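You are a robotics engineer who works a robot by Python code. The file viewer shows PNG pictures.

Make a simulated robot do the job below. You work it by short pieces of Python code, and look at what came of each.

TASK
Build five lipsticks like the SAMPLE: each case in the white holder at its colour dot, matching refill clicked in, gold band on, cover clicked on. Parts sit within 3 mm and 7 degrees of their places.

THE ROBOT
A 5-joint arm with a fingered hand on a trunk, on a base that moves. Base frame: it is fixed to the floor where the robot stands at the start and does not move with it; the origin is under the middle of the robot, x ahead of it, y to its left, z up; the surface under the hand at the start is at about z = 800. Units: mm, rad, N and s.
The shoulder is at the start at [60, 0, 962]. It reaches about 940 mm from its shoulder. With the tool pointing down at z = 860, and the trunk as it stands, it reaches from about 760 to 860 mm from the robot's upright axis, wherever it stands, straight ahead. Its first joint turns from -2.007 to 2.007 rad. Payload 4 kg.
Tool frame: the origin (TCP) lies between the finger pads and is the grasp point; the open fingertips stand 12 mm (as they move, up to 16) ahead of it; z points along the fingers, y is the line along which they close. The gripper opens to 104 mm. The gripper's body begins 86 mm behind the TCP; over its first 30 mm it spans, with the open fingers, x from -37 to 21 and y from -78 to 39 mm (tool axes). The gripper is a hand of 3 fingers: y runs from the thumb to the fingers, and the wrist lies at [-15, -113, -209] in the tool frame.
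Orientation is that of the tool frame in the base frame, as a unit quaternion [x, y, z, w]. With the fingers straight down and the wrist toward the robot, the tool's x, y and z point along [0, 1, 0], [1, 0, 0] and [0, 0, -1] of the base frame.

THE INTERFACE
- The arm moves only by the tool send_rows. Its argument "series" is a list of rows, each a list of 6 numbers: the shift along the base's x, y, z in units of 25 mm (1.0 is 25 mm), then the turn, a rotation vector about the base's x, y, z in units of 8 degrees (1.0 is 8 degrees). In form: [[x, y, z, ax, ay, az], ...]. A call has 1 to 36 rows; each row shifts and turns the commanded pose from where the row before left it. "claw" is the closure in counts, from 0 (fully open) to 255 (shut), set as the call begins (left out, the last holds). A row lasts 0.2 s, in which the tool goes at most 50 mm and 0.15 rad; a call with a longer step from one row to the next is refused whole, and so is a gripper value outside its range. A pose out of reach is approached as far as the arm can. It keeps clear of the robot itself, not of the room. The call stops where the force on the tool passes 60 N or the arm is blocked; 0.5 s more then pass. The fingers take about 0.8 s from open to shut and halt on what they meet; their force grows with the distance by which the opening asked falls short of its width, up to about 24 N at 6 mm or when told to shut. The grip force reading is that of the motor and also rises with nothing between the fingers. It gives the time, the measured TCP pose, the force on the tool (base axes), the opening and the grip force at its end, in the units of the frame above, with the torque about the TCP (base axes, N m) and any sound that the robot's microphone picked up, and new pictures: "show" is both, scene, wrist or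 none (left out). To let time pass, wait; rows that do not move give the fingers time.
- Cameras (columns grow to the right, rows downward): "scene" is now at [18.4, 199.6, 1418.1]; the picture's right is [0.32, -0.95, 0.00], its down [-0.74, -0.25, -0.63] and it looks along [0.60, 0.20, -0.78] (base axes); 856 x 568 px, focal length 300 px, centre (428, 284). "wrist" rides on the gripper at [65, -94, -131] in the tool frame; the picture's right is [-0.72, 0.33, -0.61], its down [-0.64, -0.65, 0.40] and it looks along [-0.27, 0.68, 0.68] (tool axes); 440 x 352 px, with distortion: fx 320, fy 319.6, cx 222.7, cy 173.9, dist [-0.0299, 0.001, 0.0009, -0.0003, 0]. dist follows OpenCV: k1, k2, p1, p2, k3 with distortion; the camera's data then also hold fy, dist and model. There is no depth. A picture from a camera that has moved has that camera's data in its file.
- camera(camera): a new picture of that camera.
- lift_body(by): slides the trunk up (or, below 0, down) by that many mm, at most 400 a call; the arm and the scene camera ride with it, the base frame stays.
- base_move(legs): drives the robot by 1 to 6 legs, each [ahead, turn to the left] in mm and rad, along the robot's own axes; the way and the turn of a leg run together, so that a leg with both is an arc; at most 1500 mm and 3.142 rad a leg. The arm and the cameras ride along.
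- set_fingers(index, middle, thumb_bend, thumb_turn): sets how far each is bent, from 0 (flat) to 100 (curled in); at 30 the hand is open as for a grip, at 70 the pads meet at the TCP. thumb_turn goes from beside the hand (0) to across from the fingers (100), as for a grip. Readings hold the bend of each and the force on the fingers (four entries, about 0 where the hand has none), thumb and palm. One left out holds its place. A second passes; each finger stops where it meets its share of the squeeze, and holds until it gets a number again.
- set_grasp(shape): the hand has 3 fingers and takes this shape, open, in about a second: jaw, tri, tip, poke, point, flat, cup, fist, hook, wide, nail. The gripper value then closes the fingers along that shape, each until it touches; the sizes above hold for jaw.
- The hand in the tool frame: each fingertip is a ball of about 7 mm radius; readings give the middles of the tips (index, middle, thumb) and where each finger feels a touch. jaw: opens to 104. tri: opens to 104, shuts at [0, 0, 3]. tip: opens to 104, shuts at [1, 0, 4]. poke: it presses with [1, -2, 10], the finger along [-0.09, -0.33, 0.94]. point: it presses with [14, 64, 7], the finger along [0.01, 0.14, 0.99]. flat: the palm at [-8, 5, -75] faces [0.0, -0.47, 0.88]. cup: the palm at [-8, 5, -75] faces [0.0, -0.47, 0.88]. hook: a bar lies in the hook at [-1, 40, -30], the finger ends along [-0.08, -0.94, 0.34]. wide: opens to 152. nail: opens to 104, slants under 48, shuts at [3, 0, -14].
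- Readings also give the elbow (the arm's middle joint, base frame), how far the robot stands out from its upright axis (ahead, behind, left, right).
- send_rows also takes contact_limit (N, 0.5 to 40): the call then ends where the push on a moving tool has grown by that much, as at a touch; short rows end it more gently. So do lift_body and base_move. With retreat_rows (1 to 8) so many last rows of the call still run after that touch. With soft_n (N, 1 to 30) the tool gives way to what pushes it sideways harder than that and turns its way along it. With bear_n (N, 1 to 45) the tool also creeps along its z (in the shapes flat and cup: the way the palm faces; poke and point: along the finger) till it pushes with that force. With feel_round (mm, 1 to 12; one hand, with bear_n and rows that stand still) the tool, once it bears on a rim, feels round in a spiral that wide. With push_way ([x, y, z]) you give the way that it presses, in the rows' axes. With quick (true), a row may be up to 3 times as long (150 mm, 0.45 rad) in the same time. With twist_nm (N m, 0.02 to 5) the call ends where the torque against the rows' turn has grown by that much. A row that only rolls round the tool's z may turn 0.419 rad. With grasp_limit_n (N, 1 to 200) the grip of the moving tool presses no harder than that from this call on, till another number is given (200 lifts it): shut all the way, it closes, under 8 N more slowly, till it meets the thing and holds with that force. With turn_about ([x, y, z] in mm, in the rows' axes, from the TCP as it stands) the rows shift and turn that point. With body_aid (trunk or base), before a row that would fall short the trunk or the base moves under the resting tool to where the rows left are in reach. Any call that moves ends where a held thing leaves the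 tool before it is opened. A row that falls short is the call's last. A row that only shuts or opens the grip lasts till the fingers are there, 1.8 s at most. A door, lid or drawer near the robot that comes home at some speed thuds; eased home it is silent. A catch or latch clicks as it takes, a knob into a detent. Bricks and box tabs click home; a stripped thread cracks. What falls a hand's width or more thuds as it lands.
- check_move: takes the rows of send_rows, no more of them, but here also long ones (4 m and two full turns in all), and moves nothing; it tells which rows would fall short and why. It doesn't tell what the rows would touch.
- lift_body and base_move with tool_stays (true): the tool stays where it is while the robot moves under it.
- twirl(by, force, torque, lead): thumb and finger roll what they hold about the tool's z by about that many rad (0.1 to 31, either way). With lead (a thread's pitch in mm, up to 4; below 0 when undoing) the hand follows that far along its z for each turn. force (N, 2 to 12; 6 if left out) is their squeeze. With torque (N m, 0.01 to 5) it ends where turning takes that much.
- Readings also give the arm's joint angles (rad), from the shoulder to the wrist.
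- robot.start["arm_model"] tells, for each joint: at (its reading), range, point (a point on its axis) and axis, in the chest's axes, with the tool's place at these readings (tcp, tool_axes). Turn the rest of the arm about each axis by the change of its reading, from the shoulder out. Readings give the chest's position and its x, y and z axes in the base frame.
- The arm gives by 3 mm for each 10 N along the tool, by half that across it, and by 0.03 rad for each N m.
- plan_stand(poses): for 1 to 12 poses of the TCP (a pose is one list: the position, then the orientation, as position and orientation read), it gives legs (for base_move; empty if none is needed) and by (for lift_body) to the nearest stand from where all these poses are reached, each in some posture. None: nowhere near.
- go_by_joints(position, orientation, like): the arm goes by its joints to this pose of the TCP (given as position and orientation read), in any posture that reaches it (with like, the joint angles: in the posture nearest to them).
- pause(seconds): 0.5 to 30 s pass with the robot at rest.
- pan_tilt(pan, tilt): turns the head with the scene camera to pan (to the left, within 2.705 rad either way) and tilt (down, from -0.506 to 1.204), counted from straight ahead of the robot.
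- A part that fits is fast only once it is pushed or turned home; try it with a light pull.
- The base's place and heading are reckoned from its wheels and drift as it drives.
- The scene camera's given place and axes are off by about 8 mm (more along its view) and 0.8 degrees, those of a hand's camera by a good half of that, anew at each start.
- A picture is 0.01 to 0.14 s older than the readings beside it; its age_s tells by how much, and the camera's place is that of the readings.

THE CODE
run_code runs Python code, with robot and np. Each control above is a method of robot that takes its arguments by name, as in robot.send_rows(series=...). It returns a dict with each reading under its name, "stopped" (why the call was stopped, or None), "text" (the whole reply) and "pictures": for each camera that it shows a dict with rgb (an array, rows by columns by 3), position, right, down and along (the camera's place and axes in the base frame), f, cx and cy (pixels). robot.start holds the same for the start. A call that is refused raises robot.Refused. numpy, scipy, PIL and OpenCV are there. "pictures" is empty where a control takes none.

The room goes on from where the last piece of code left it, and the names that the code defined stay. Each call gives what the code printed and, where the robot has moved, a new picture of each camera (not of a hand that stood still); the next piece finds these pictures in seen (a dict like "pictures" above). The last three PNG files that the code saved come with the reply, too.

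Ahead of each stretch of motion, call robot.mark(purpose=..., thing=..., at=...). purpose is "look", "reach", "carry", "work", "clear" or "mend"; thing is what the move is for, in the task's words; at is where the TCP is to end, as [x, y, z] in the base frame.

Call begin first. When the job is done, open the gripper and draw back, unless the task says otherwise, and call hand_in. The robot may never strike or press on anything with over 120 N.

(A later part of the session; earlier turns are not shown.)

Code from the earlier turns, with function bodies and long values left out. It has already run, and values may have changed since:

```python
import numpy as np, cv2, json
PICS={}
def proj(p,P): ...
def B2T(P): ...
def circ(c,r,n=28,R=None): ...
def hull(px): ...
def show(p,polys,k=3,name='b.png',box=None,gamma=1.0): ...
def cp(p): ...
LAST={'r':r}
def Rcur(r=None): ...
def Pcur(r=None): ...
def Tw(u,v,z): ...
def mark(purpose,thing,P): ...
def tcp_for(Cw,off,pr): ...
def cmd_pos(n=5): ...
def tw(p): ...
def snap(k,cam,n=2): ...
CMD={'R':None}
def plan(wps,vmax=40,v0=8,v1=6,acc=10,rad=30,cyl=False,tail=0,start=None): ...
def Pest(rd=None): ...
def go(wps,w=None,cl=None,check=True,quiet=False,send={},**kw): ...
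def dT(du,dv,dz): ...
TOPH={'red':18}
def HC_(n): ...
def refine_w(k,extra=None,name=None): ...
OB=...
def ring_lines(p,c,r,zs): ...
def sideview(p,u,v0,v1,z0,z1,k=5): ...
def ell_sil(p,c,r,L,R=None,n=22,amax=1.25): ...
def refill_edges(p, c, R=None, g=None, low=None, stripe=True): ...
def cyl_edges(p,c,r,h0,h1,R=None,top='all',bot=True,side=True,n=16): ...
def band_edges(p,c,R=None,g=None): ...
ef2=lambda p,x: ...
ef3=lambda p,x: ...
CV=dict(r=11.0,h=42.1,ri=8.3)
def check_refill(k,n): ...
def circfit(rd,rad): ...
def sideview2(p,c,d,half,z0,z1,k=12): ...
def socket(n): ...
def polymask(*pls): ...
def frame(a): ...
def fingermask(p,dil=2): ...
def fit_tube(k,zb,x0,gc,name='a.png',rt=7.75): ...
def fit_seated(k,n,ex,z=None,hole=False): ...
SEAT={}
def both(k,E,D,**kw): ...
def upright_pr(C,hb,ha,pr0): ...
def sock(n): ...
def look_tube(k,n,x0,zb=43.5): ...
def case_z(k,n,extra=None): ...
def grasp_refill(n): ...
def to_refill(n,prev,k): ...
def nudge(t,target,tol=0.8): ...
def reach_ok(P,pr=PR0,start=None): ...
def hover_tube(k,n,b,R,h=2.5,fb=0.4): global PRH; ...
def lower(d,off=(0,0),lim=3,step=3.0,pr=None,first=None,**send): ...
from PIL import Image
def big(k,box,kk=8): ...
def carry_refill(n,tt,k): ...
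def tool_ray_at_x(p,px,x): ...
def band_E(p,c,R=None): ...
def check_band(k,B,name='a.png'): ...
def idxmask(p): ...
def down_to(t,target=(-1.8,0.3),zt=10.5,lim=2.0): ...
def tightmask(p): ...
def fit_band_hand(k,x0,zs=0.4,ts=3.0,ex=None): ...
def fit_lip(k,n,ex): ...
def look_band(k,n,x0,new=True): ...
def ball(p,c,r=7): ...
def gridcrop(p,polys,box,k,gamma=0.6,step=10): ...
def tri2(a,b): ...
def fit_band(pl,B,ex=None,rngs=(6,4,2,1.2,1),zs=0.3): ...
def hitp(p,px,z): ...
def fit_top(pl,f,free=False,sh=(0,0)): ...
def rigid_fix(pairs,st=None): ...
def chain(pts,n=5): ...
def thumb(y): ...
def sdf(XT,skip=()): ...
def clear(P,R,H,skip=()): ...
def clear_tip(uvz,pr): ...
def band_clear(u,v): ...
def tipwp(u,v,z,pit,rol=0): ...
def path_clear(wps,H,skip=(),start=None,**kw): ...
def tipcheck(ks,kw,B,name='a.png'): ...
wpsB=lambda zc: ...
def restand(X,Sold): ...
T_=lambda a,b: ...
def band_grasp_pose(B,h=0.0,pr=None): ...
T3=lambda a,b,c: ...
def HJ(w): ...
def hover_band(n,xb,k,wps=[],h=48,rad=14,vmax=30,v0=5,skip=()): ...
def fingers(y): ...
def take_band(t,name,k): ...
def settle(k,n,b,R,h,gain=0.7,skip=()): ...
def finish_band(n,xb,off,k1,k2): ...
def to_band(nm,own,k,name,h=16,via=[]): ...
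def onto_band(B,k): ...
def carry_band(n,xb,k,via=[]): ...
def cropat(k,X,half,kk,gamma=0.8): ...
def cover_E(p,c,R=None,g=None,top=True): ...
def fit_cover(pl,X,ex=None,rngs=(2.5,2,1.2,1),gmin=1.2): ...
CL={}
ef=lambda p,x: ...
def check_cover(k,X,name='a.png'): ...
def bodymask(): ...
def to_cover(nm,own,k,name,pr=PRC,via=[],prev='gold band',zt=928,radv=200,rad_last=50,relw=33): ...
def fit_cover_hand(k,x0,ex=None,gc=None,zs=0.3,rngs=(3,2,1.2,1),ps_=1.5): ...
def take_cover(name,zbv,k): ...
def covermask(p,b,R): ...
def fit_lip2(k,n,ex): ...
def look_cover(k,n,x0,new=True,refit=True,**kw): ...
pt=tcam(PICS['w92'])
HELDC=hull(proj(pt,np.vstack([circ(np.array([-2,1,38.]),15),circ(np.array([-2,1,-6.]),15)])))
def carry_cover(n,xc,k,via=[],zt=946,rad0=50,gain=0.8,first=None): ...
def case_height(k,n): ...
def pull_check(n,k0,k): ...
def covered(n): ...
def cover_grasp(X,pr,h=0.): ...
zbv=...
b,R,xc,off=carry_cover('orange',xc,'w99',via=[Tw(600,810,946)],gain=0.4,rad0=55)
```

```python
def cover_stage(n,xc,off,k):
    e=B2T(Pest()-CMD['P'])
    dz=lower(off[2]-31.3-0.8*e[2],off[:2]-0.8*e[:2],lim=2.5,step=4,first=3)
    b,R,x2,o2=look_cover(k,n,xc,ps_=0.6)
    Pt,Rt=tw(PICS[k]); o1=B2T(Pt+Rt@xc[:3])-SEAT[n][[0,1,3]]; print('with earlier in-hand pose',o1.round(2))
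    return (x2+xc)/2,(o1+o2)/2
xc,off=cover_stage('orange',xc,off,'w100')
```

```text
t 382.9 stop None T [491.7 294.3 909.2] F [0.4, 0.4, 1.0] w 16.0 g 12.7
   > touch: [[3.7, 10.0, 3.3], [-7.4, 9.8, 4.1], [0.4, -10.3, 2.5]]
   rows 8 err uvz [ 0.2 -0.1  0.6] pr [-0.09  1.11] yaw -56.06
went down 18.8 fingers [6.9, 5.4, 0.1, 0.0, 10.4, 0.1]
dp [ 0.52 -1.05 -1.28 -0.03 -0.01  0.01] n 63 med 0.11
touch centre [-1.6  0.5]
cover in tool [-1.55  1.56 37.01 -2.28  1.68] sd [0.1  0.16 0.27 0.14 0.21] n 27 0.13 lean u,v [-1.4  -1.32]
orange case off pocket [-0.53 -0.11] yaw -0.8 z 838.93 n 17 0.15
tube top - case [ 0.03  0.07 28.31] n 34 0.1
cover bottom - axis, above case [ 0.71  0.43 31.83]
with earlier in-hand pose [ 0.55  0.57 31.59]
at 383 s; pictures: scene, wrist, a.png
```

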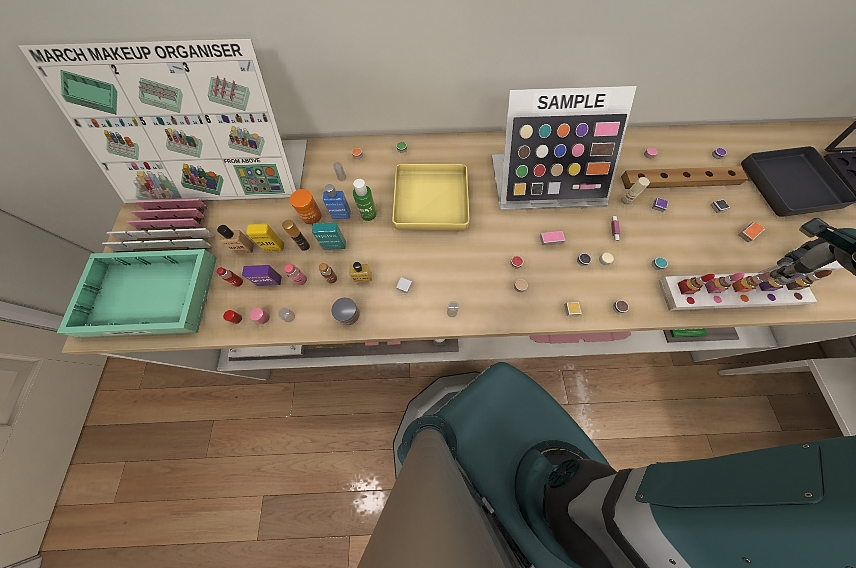

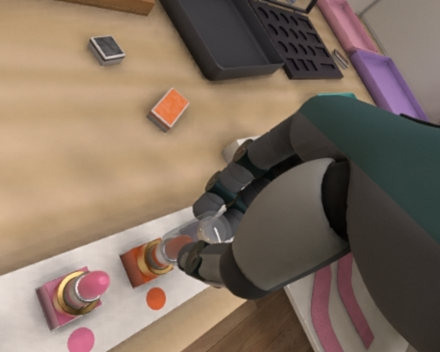

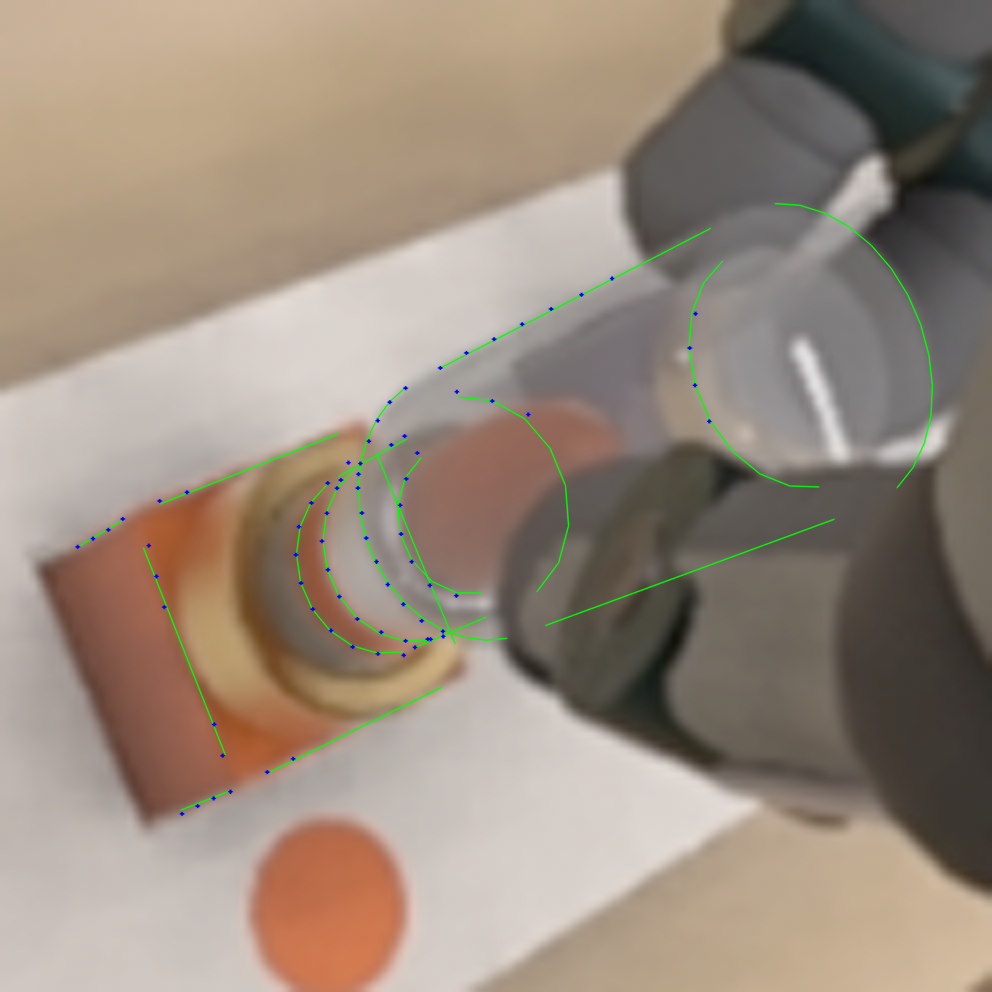

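```python
def cover_home(n,xc,off,k1,k2):
    mark('work','cover',Pcur()-[0,0,off[2]-9.5])
    dz=lower(off[2]-6.0,off[:2]*0.85,lim=6,step=3.2,first=1.5)
    snapd='snap' in LAST['r']['text']
    snap(k1,'wrist',6); refine_w(k1,HELDC); Pt,Rt=tw(PICS[k1]); o=B2T(Pt+Rt@xc[:3])-SEAT[n][[0,1,3]]; print('bottom above case (if no slip)',o.round(2),'snap',snapd)
    if snapd and o[2]<11: pull_check(n,k1,k2); covered(n)
    else: show(cp(PICS[k1]),[],k=8,box=(130,185,260,300),name='a.png',gamma=0.7)
cover_home('orange',xc,off,'w101','w102')
```

```text
t 385.8 stop stopped in row 10: the force on the tool changed by as much as was asked; the commanded pose now lies on the row's line, as far along as the tool got T [491.2 293.5 886.2] F [1.4, -0.1, 1.1] w 15.5 g 18.1
   > touch: [[3.9, 11.5, 4.1], [-8.4, 9.9, 5.6], [-0.4, -9.7, 1.8]]
   > heard: snap
   > stopped in row 10: the force on the tool changed by as much as was asked; the commanded pose now lies on the row's line, as far along as the tool got
   rows 10 err uvz [ 0.4 -0.5  3.3] pr [-0.09  1.15] yaw -56.15
went down 23.8 fingers [10.9, 9.0, 0.1, 0.0, 15.2, 0.1]
dp [ 0.37 -0.94 -1.4  -0.02 -0.01  0.02] n 60 med 0.11
bottom above case (if no slip) [-0.28 -0.34  8.56] snap True
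t 386.8 stop None T [491.4 293.8 888.9] F [-1.0, -0.8, -0.6] w 16.1 g 12.9
   > touch: [[4.2, 9.5, 2.8], [-7.6, 9.2, 3.1], [0.2, -9.9, 1.8]]
   rows 3 err uvz [ 0.3 -0.2  0.1] pr [-0.19  1.26] yaw -56.15
dp [ 0.54 -1.1  -1.45 -0.03 -0.01  0.03] n 60 med 0.12
hand rose 2.5
t 388.4 stop stopped in row 4: the force on the tool changed by as much as was asked; the commanded pose now lies on the row's line, as far along as the tool got T [491.1 293.2 886.1] F [0.4, 0.3, 2.0] w 14.9 g 18.3
   > touch: [[5.7, 10.8, 3.1], [-7.9, 10.3, 5.2], [0.4, -9.0, 3.2]]
   > stopped in row 4: the force on the tool changed by as much as was asked; the commanded pose now lies on the row's line, as far along as the tool got
   rows 4 err uvz [ 0.5 -0.7  4. ] pr [-0.19  1.14] yaw -56.15
went down 3.4 fingers [9.5, 8.1, 0.1, 0.0, 15.4, 0.0]
at 388 s; pictures: scene, wrist, a.png
```

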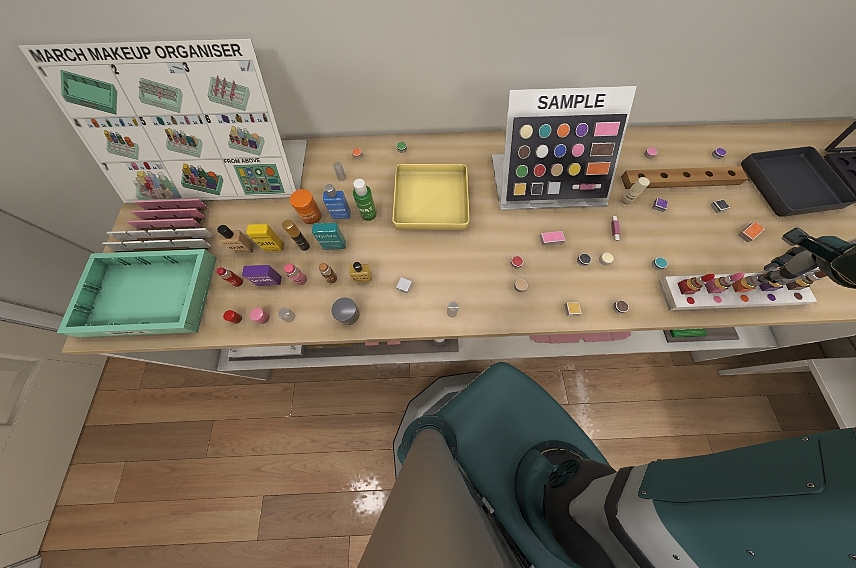

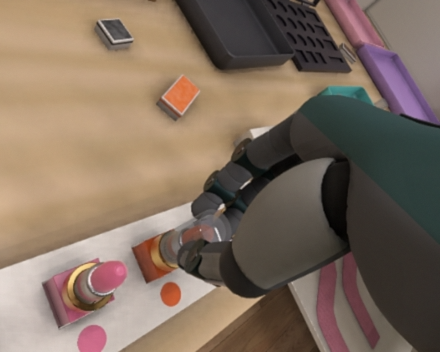

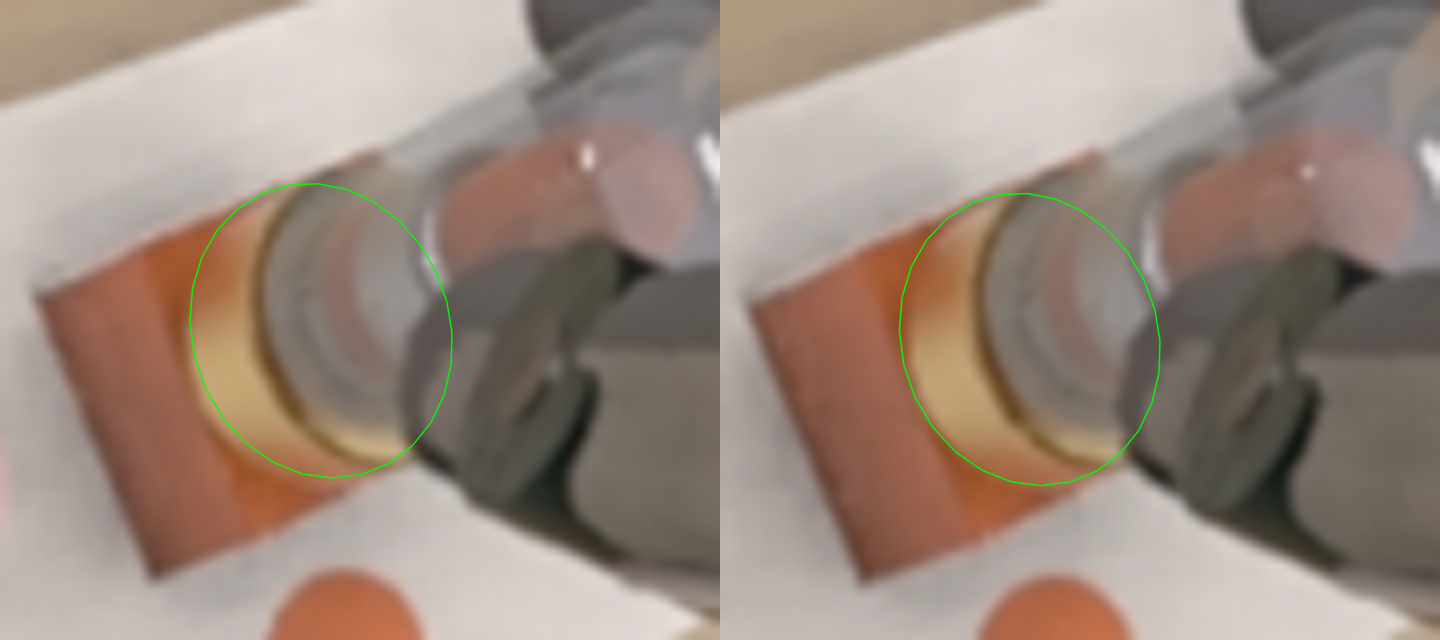

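```python
OB['organiser']=[(735,930,1243,1700,460)]; OB['orangepan']=[(900,1110,13,14)]
tc,zbv=to_cover('828','orange','w103','cover behind the bottles',via=[Tw(600,800,940)],prev='cover',zt=945,radv=220,rad_last=45,relw=34)
```

```text
at the cover (np.float64(45.4), 'orangepan', [-11.0, 26.0, 4.0])
(np.float64(8.2), 'L_purple', [-11.0, 33.0, -10.0], [491.0, 294.0, 890.0]) (np.float64(6.9), 'cover828', [6.0, 26.0, 4.0], [825.0, 1147.0, 837.0])
t 389.4 stop None T [491.7 294.  885.6] F [0.26, -0.05, 1.19] w 34.6 g 0.0 finger forces: [0.0, 0.0, 0.1, 0.1, 0.0, 0.1]
t 395.9 stop None T [ 823.9 1147.3  837.5] F [0.0, -0.2, 0.2] w 38.0 g 0.1
   rows 30 err uvz [-1.5  0.1 -0. ] pr [0.2  0.14] yaw 29.72
cover [ 1.29 -1.04 -0.03] n 32 0.21 grip point in tool [-4.14  3.12  3.57] bottom [-4.16  3.05 37.27]
at 396 s; pictures: scene, wrist, a.png
```

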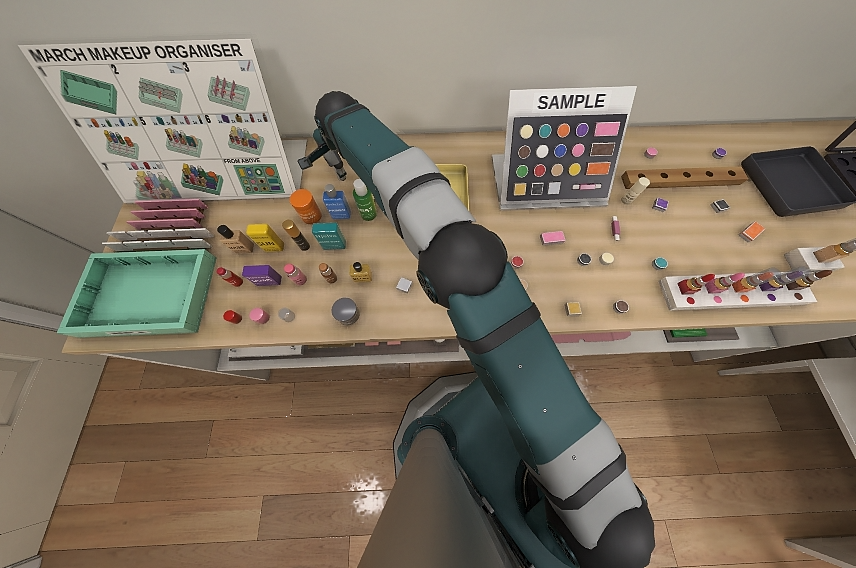

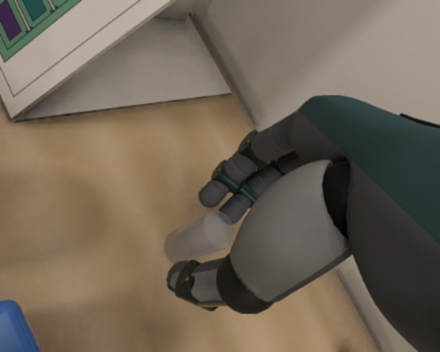

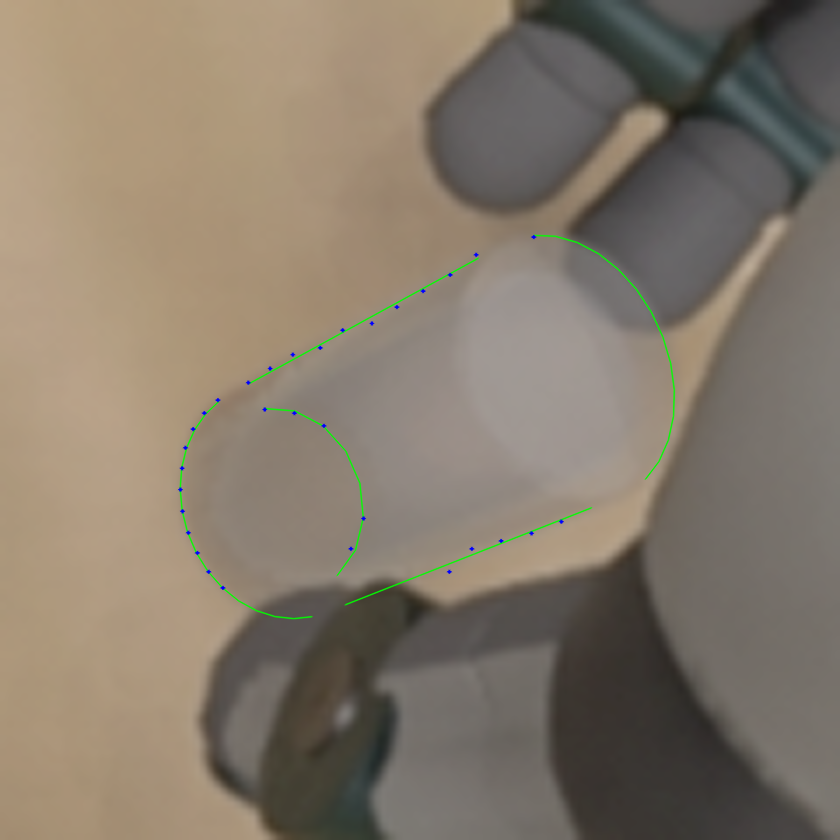

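```python
def centre_on(t,target=(-1.8,1.6),tol=1.3):
    d=np.array([t[0]-target[0],t[1]-target[1],0.])
    if np.abs(d).max()>tol:
        e=(Pest()-CMD['P'])*[1,1,0]; P=CMD['P']+Rcur()@d+0.5*e; go([(P,None)],v0=4,v1=4,vmax=4,quiet=True); print('nudged',d.round(1)); return True
X=CL['828']
if centre_on(tc): snap('w104','wrist',4); tc,zbv=check_cover('w104',X)
xc=take_cover('cover behind the bottles',zbv,'w105')
```

```text
nudged [-2.3  1.5  0. ]
cover [ 1.11 -0.29 -0.01] n 41 0.17 grip point in tool [-1.88  1.63  4.37] bottom [-1.84  1.54 38.07]
t 398.3 stop None T [ 825.9 1146.9  838. ] F [-0.17, 0.01, -0.19] w 16.6 g 12.8 finger forces: [7.9, 3.4, 0.0, 0.0, 11.0, 0.0] fingertips: [[5.5, 13.9, 3.2], [-10.7, 12.7, 4.0], [0.4, -16.1, 2.0]]
   > touch: [[4.1, 10.8, 3.9], [-9.1, 8.9, 2.7], [0.1, -11.3, 2.1]]
[-1.2  0.6] [0.81 0.75 1.27]
cover in tool [-2.11 -0.15 38.11 -2.35 -0.03] sd [0.11 0.17 0.28 0.14 0.23] n 29 0.11 lean u,v [ 0.23 -0.26]
at 398 s; pictures: scene, wrist, a.png, b.png
```

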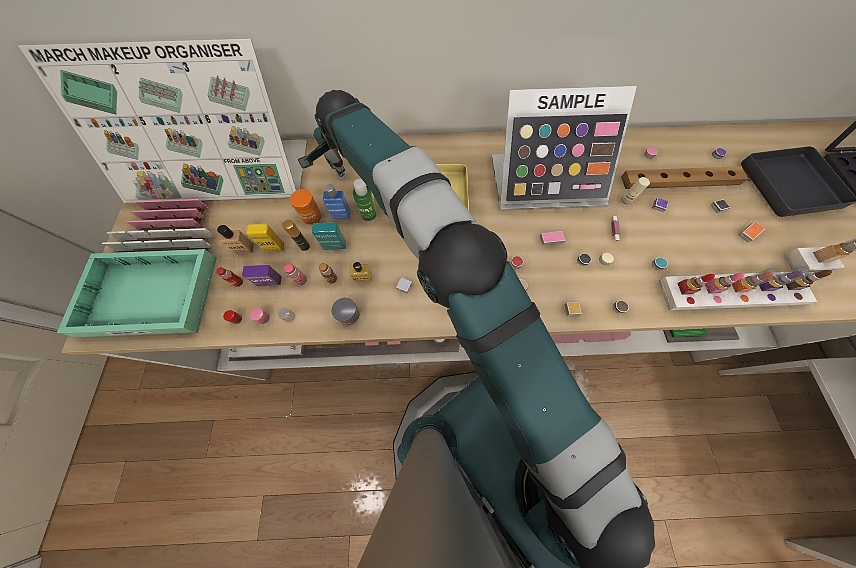

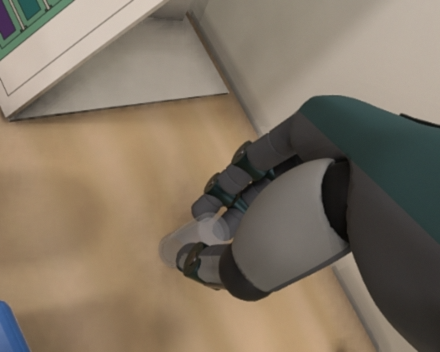

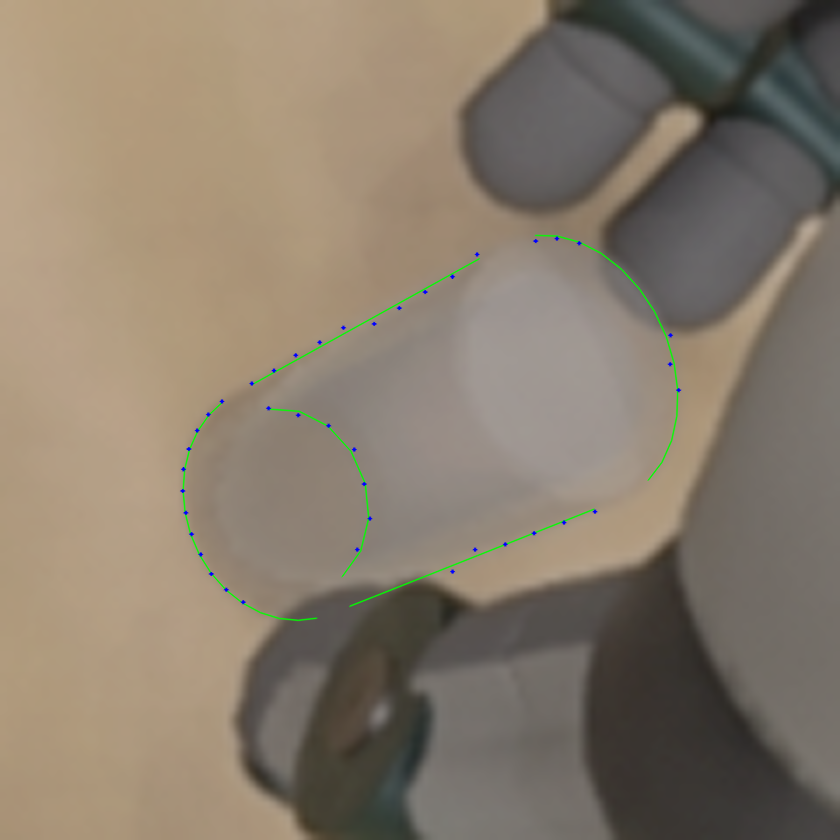

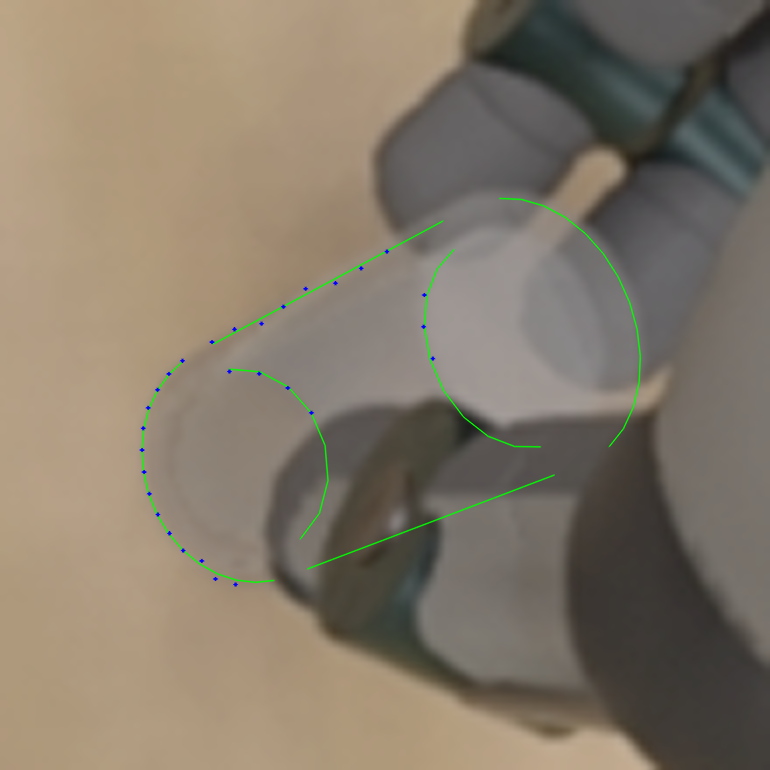

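```python
OB.pop('cover828'); P0=cmd_pos(3).mean(0)
b,R,xc,off=carry_cover('pink',xc,'w106',via=[Tw(600,810,950)],gain=0.4,rad0=60,first=np.r_[P0[:2],960],zt=947)
xc,off=cover_stage('pink',xc,off,'w107') if np.hypot(*off[:2])<3.5 else (xc,off)
```

```text
pr [ 0.2 -0.2]
at the bottom (np.float64(9.2), 'L_orange', [-11.0, 31.0, -10.0])
(np.float64(21.5), 'L_red', [-2.0, -0.0, 27.0], [505.0, 399.0, 947.0])
t 404.4 stop None T [492.8 347.2 928.2] F [0.4, 0.0, 0.0] w 13.9 g 17.8
   > touch: [[2.8, 10.2, 4.2], [-9.3, 8.8, 4.2], [-0.6, -10.0, 2.8]]
   rows 29 err uvz [-0.2 -0.6 -0. ] pr [ 0.43 -0.38] yaw -51.24
[10.8, 8.1, 0.0, 0.0, 15.6, 0.0]
dp [ 1.11 -0.64 -1.03 -0.02 -0.04  0.01] n 66 med 0.1
touch centre [-2.2  0.7]
cover in tool [-3.42  0.06 37.95 -3.26  0.88] sd [0.1  0.16 0.28 0.15 0.21] n 29 0.15 lean u,v [ 1.01 -0.43]
pink case off pocket [-0.18 -0.61] yaw 1.3 z 838.86 n 13 0.13
tube top - case [ 0.55  0.02 28.44] n 35 0.17
cover bottom - axis, above case [-0.5  -3.13 50.47]
t 406.3 stop None T [494.2 349.7 909.9] F [0.3, 0.5, -0.1] w 13.9 g 18.2
   > touch: [[3.0, 9.4, 3.8], [-9.4, 9.6, 3.7], [-0.9, -10.4, 3.6]]
   rows 8 err uvz [ 0.7 -0.7  1. ] pr [ 0.34 -0.32] yaw -50.99
went down 19.2 fingers [10.8, 8.1, 0.0, 0.1, 15.5, 0.0]
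dp [ 0.98 -0.7  -0.87 -0.02 -0.03 -0.  ] n 59 med 0.13
touch centre [-3.2  0.5]
cover in tool [-3.21  0.08 37.85 -3.74  0.72] sd [0.1  0.15 0.27 0.14 0.21] n 25 0.12 lean u,v [-0.19 -0.98]
pink case off pocket [ 0.49 -1.02] yaw -0.6 z 838.97 n 14 0.11
tube top - case [ 0.05  0.6  28.37] n 31 0.24
cover bottom - axis, above case [ 0.62  0.09 31.94]
with earlier in-hand pose [ 0.44 -0.04 31.84]
at 406 s; pictures: scene, wrist, a.png
```

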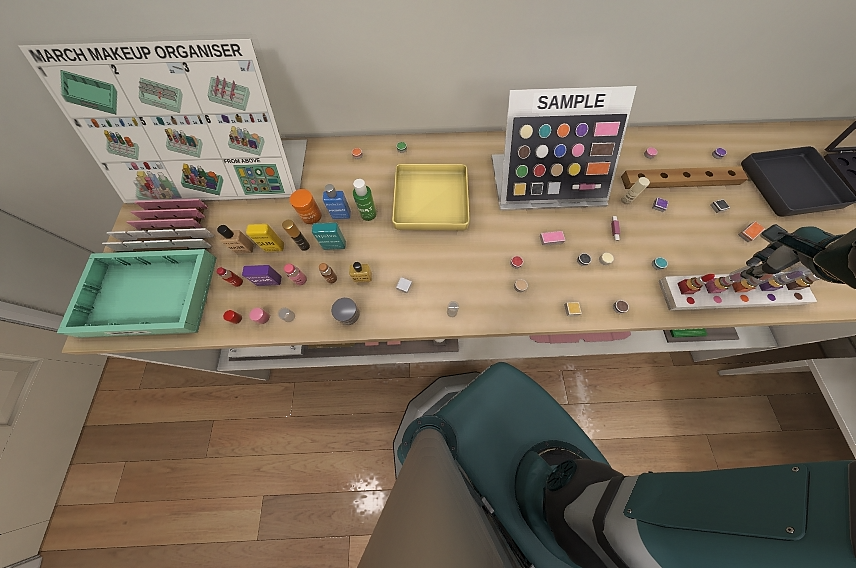

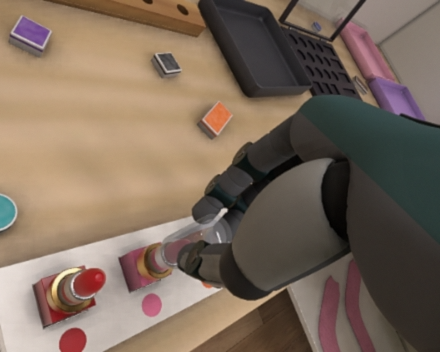

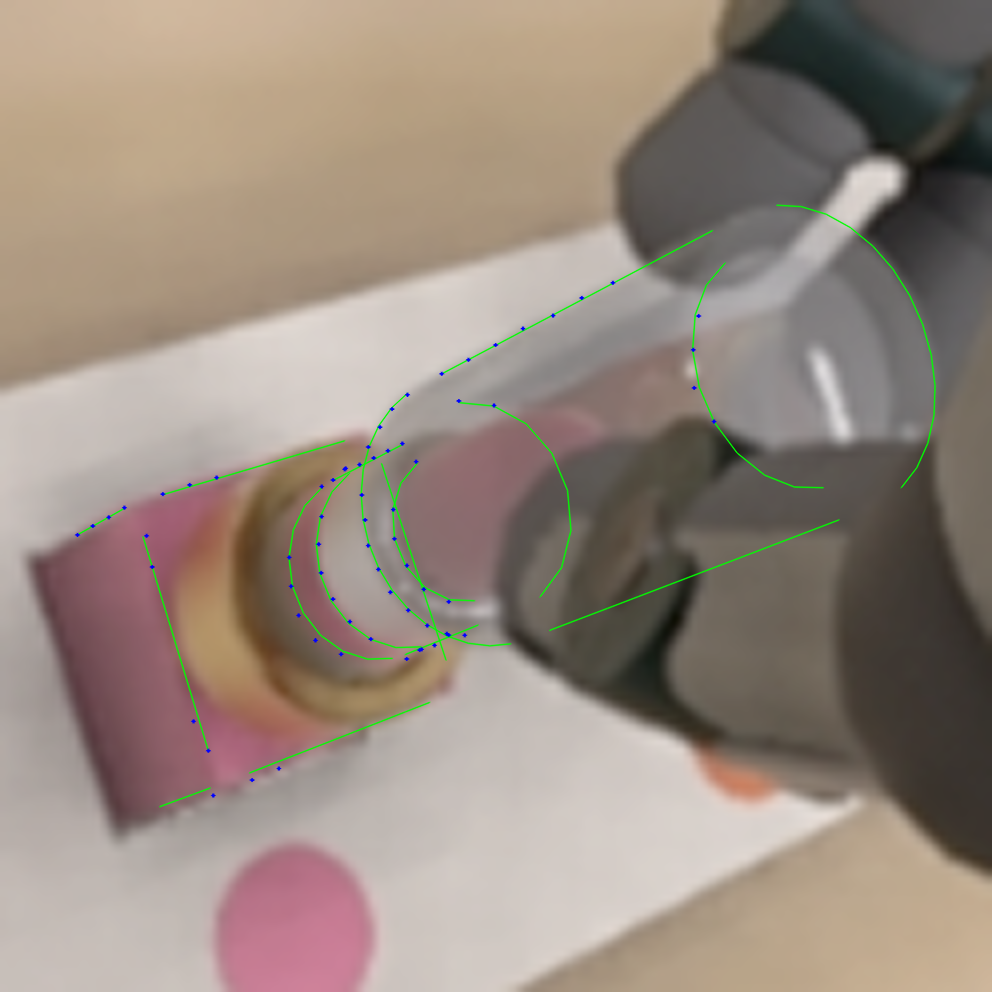

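```python
def pull_check(n,k0,k):
    P0=cmd_pos(4).mean(0); up=3.8+max(0,Pest()[2]-P0[2]); mark('work','cover',P0+[0,0,up])
    r=go([(P0+[0,0,up],None)],v0=2.5,v1=2.5,vmax=2.5,send=dict(contact_limit=5))
    snap(k,'wrist',4); refine_w(k,HELDC)
    print('hand rose',(tw(PICS[k])[0]-tw(PICS[k0])[0])[2].round(1))
    c=proj(cp(PICS[k0]),sock(n)[None])[0].astype(int); bx=(c[0]-40,c[1]-40,c[0]+50,c[1]+40)
    Image.fromarray(np.hstack([show(cp(PICS[q]),[proj(cp(PICS[q]),circ(sock(n),12.1))],k=8,box=bx,name=None,gamma=0.7) for q in (k0,k)])).save('a.png')
    mark('work','cover',P0)
    dz=lower(up+2.5,lim=4,step=2,first=2)
cover_home('pink',xc,off+[0,-0.2,0],'w108','w109')
```

```text
t 409.0 stop stopped in row 10: the force on the tool changed by as much as was asked; the commanded pose now lies on the row's line, as far along as the tool got T [493.1 349.6 887.7] F [0.1, -0.1, 2.1] w 13.9 g 17.6
   > touch: [[2.6, 9.3, 3.1], [-9.3, 8.4, 4.3], [-1.3, -11.5, 3.2]]
   > heard: snap
   > stopped in row 10: the force on the tool changed by as much as was asked; the commanded pose now lies on the row's line, as far along as the tool got
   rows 10 err uvz [ 0.  -1.   4.7] pr [ 0.34 -0.33] yaw -51.08
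went down 22.3 fingers [10.9, 9.2, 0.1, 0.1, 16.7, 0.0]
dp [ 0.7  -0.53 -1.73 -0.01 -0.02 -0.  ] n 64 med 0.12
bottom above case (if no slip) [-0.8  -0.11  9.03] snap True
t 409.8 stop None T [493.2 350.6 891.3] F [-0.1, 0.2, -1.7] w 14.1 g 17.6
   > touch: [[2.8, 9.5, 2.5], [-9.2, 9.4, 4.4], [-2.2, -11.1, 3.5]]
   rows 2 err uvz [ 0.3 -0.1 -0.2] pr [ 0.25 -0.21] yaw -51.16
dp [ 0.06 -0.99 -1.96 -0.02 -0.    0.01] n 64 med 0.15
hand rose 3.4
t 411.5 stop stopped in row 4: the force on the tool changed by as much as was asked; the commanded pose now lies on the row's line, as far along as the tool got T [493.8 350.3 887.1] F [-0.9, -0.4, 0.4] w 14.2 g 18.5
   > touch: [[4.3, 9.1, 2.9], [-8.7, 8.6, 2.6], [-2.0, -11.3, 2.9]]
   > stopped in row 4: the force on the tool changed by as much as was asked; the commanded pose now lies on the row's line, as far along as the tool got
   rows 4 err uvz [ 0.9 -0.3  2.8] pr [ 0.25 -0.2 ] yaw -51.08
went down 4.5 fingers [8.7, 7.5, 0.0, 0.1, 15.1, 0.0]
at 411 s; pictures: scene, wrist, a.png
```

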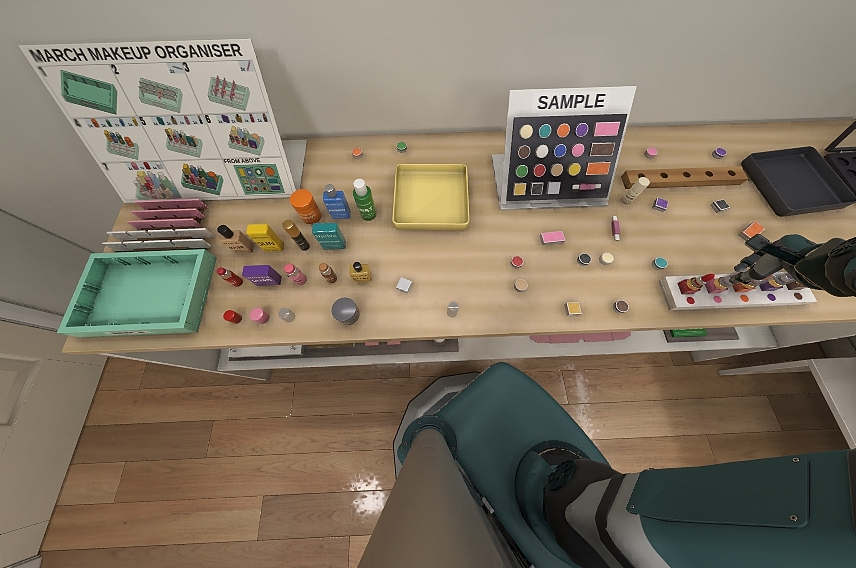

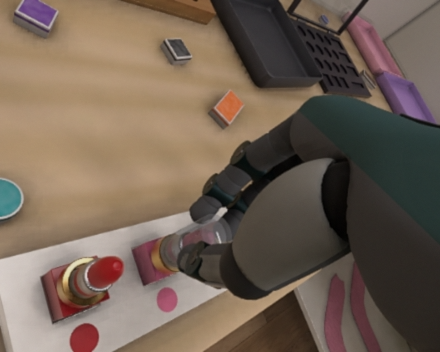

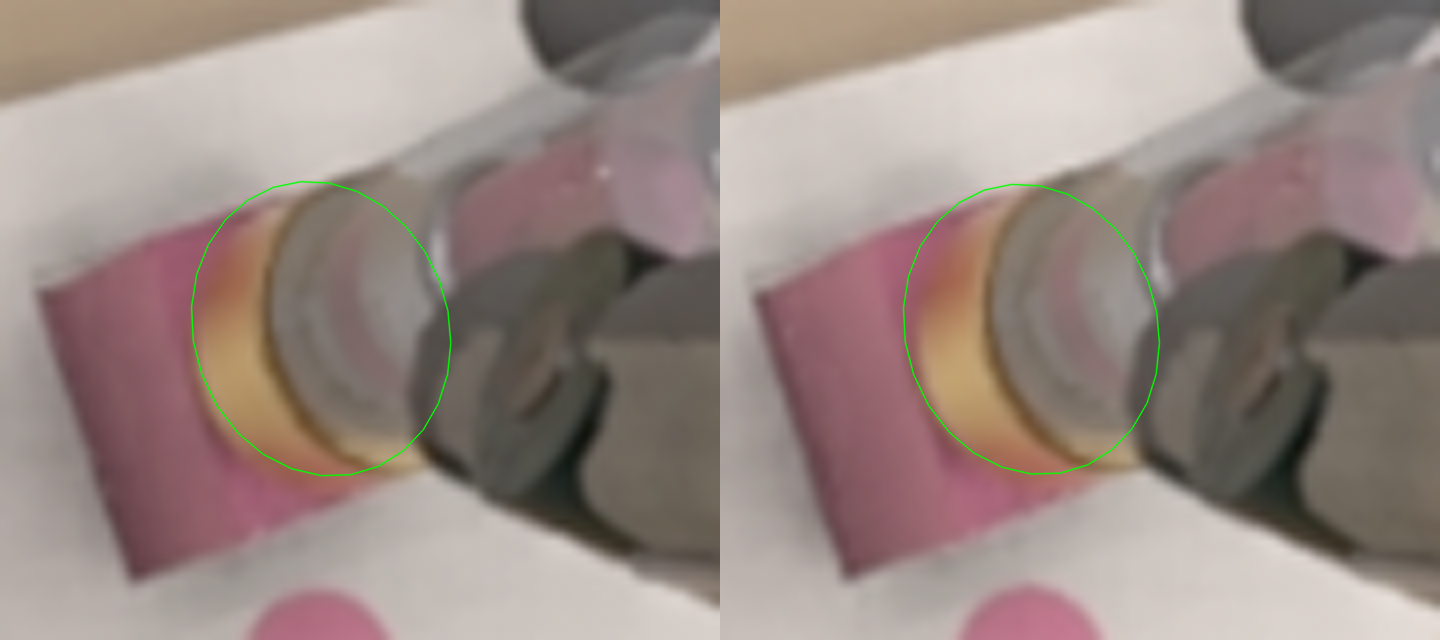

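```python
P0=cmd_pos(3).mean(0)
for pit in (-6,-7,-8):
    pr=np.radians([pit,0]); G=cover_grasp(CL['465'],pr)+dT(-3,-1.5,0)
    rows=plan([(np.r_[P0[:2],925],None),(Tw(550,720,925),pr),(np.r_[G[:2],915],pr),(G,pr)],rad=[20,150,45],vmax=46); print(pit,robot.check_move(series=rows)['text'][:120])
```

```text
-6 would fall short: row 18 (row 18: joint 3 at its end (1 is at the shoulder); short by 13.0 mm and 0.0 rad; the last pose
-7 would fall short: row 19 (row 19: joint 3 at its end (1 is at the shoulder); short by 7.0 mm and 0.0 rad; the last pose 
-8 every row is in reach
fingertips at the last pose, as now bent (base frame): [[-173.0, 988.0, 833.0], [-157.0, 979.0, 83
at 411 s; pictures: scene, wrist
```

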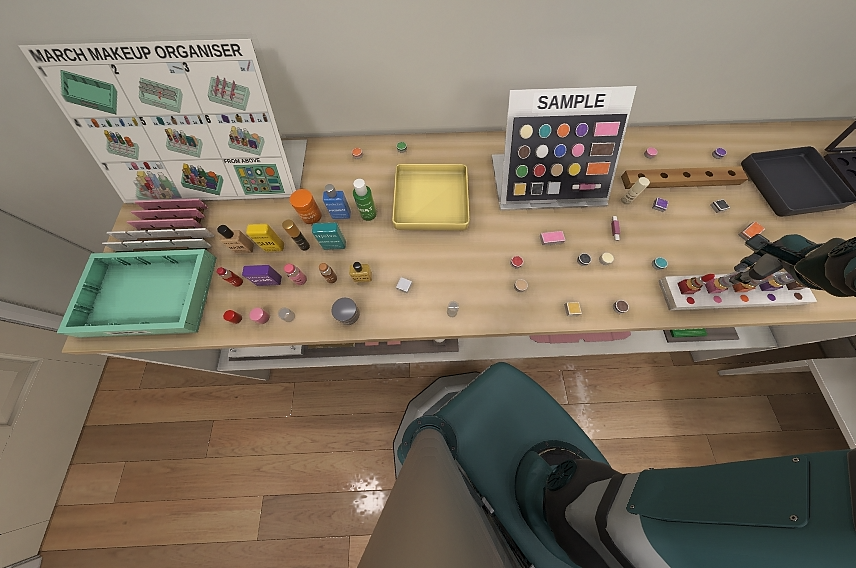

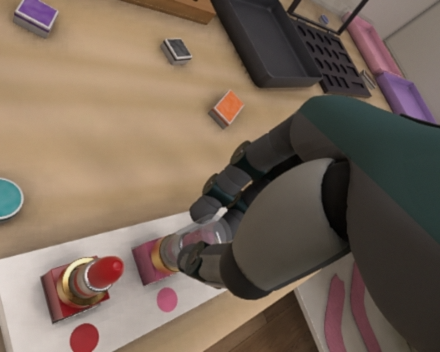

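```python
PR4=np.radians([-9.5,0])
tc,zbv=to_cover('465','pink','w110','cover near the front edge',pr=PR4,via=[Tw(550,720,925)],prev='cover',zt=925,radv=150,rad_last=48,relw=34)
print(LAST['r']['joint angles'])
```

```text
at the cover (np.float64(65.1), 'silver', [7.0, 33.0, -10.0])
(np.float64(12.1), 'L_orange', [-11.0, 31.0, -7.0], [493.0, 350.0, 892.0]) (np.float64(6.6), 'cover465', [6.0, 26.0, 4.0], [460.0, 891.0, 838.0])
t 412.7 stop None T [494.  350.1 887.2] F [0.06, 0.2, 0.2] w 35.0 g 0.0 finger forces: [0.0, 0.0, 0.0, 0.0, 0.1, 0.0]
t 417.1 stop None T [458.9 889.1 838.8] F [-0.6, 0.0, -0.3] w 37.4 g 0.1
   rows 21 err uvz [-1.5 -1.7  1.1] pr [-9.79 -0.22] yaw 22.67
cover [0.5  0.33 0.44] n 50 0.14 grip point in tool [-1.11  3.95  4.27] bottom [-1.03  9.7  37.47]
[-1.333, -0.127, 0.0, 2.538, 0.0, 0.258, -0.002]
at 417 s; pictures: scene, wrist, a.png
```

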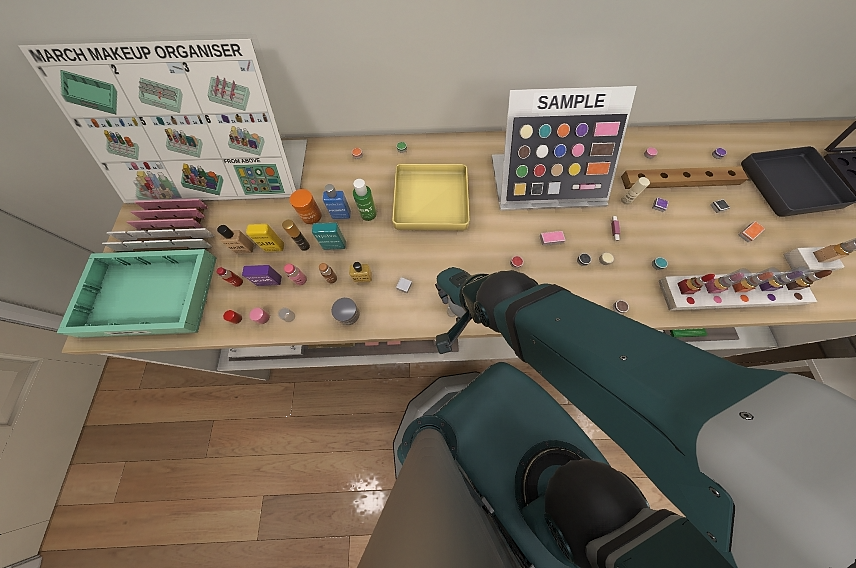

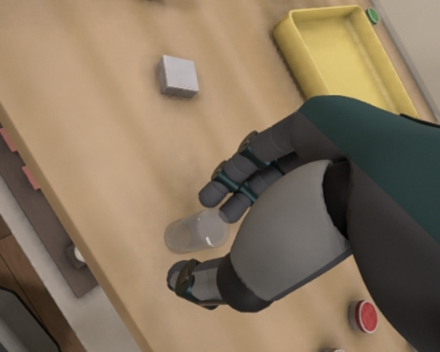

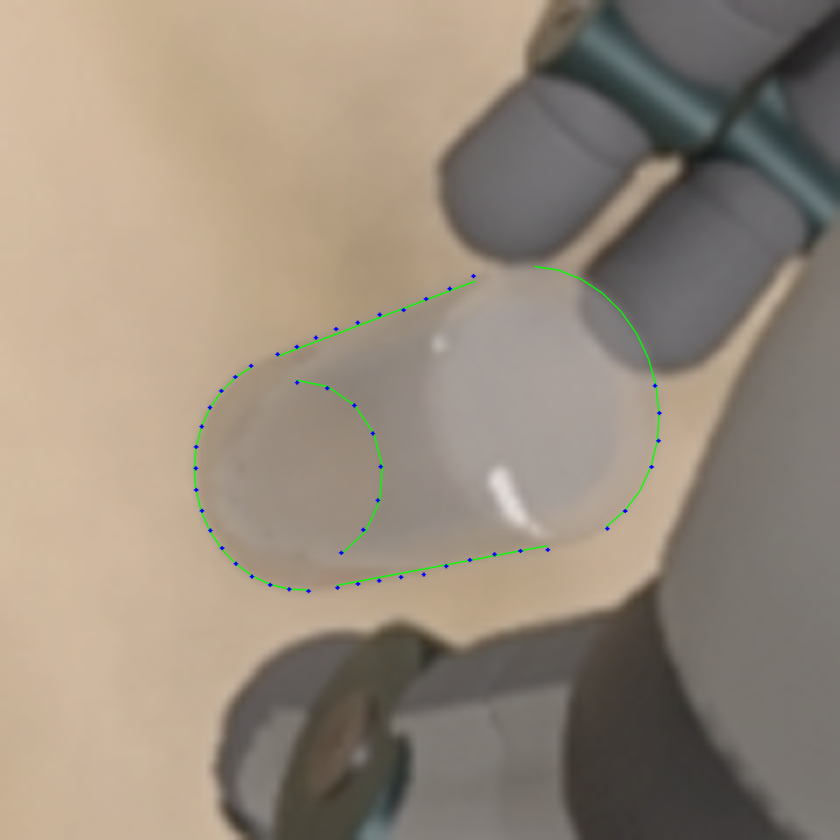

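```python
X=CL['465']
d=np.array([tc[0]+1.6,tc[1]-1.2,0.8]); e=(Pest()-CMD['P'])*[1,1,0]
go([(CMD['P']+Rcur()@d+0.5*e,None)],v0=4,v1=4,vmax=4,quiet=True)
snap('w111','wrist',4); tc,zbv=check_cover('w111',X)
HELDC=hull(proj(pt,np.vstack([circ(np.array([-2,1,38.]),15),circ(np.array([-2,8,38.]),15),circ(np.array([-2,1,-6.]),15)])))
xc=take_cover('cover near the front edge',zbv,'w112')
```

```text
cover [1.53 0.26 0.18] n 41 0.12 grip point in tool [-1.52  1.09  3.01] bottom [-1.44  6.8  36.23]
t 419.5 stop None T [462.1 890.5 837.5] F [0.0, 0.11, 0.14] w 16.7 g 13.4 finger forces: [7.7, 3.4, 0.0, 0.1, 10.9, 0.1] fingertips: [[6.1, 15.1, 3.9], [-11.6, 14.9, 3.7], [-1.1, -13.7, 1.5]]
   > touch: [[3.5, 11.6, 3.9], [-9.4, 11.5, 4.5], [-0.8, -9.3, 1.6]]
[-2.7  2.3] [0.49 0.73 1.01]
cover in tool [-3.47  6.12 36.3  -3.21  1.08] sd [0.14 0.2  0.29 0.14 0.21] n 23 0.2 lean u,v [0.65 0.9 ]
at 419 s; pictures: scene, wrist, a.png, b.png
```

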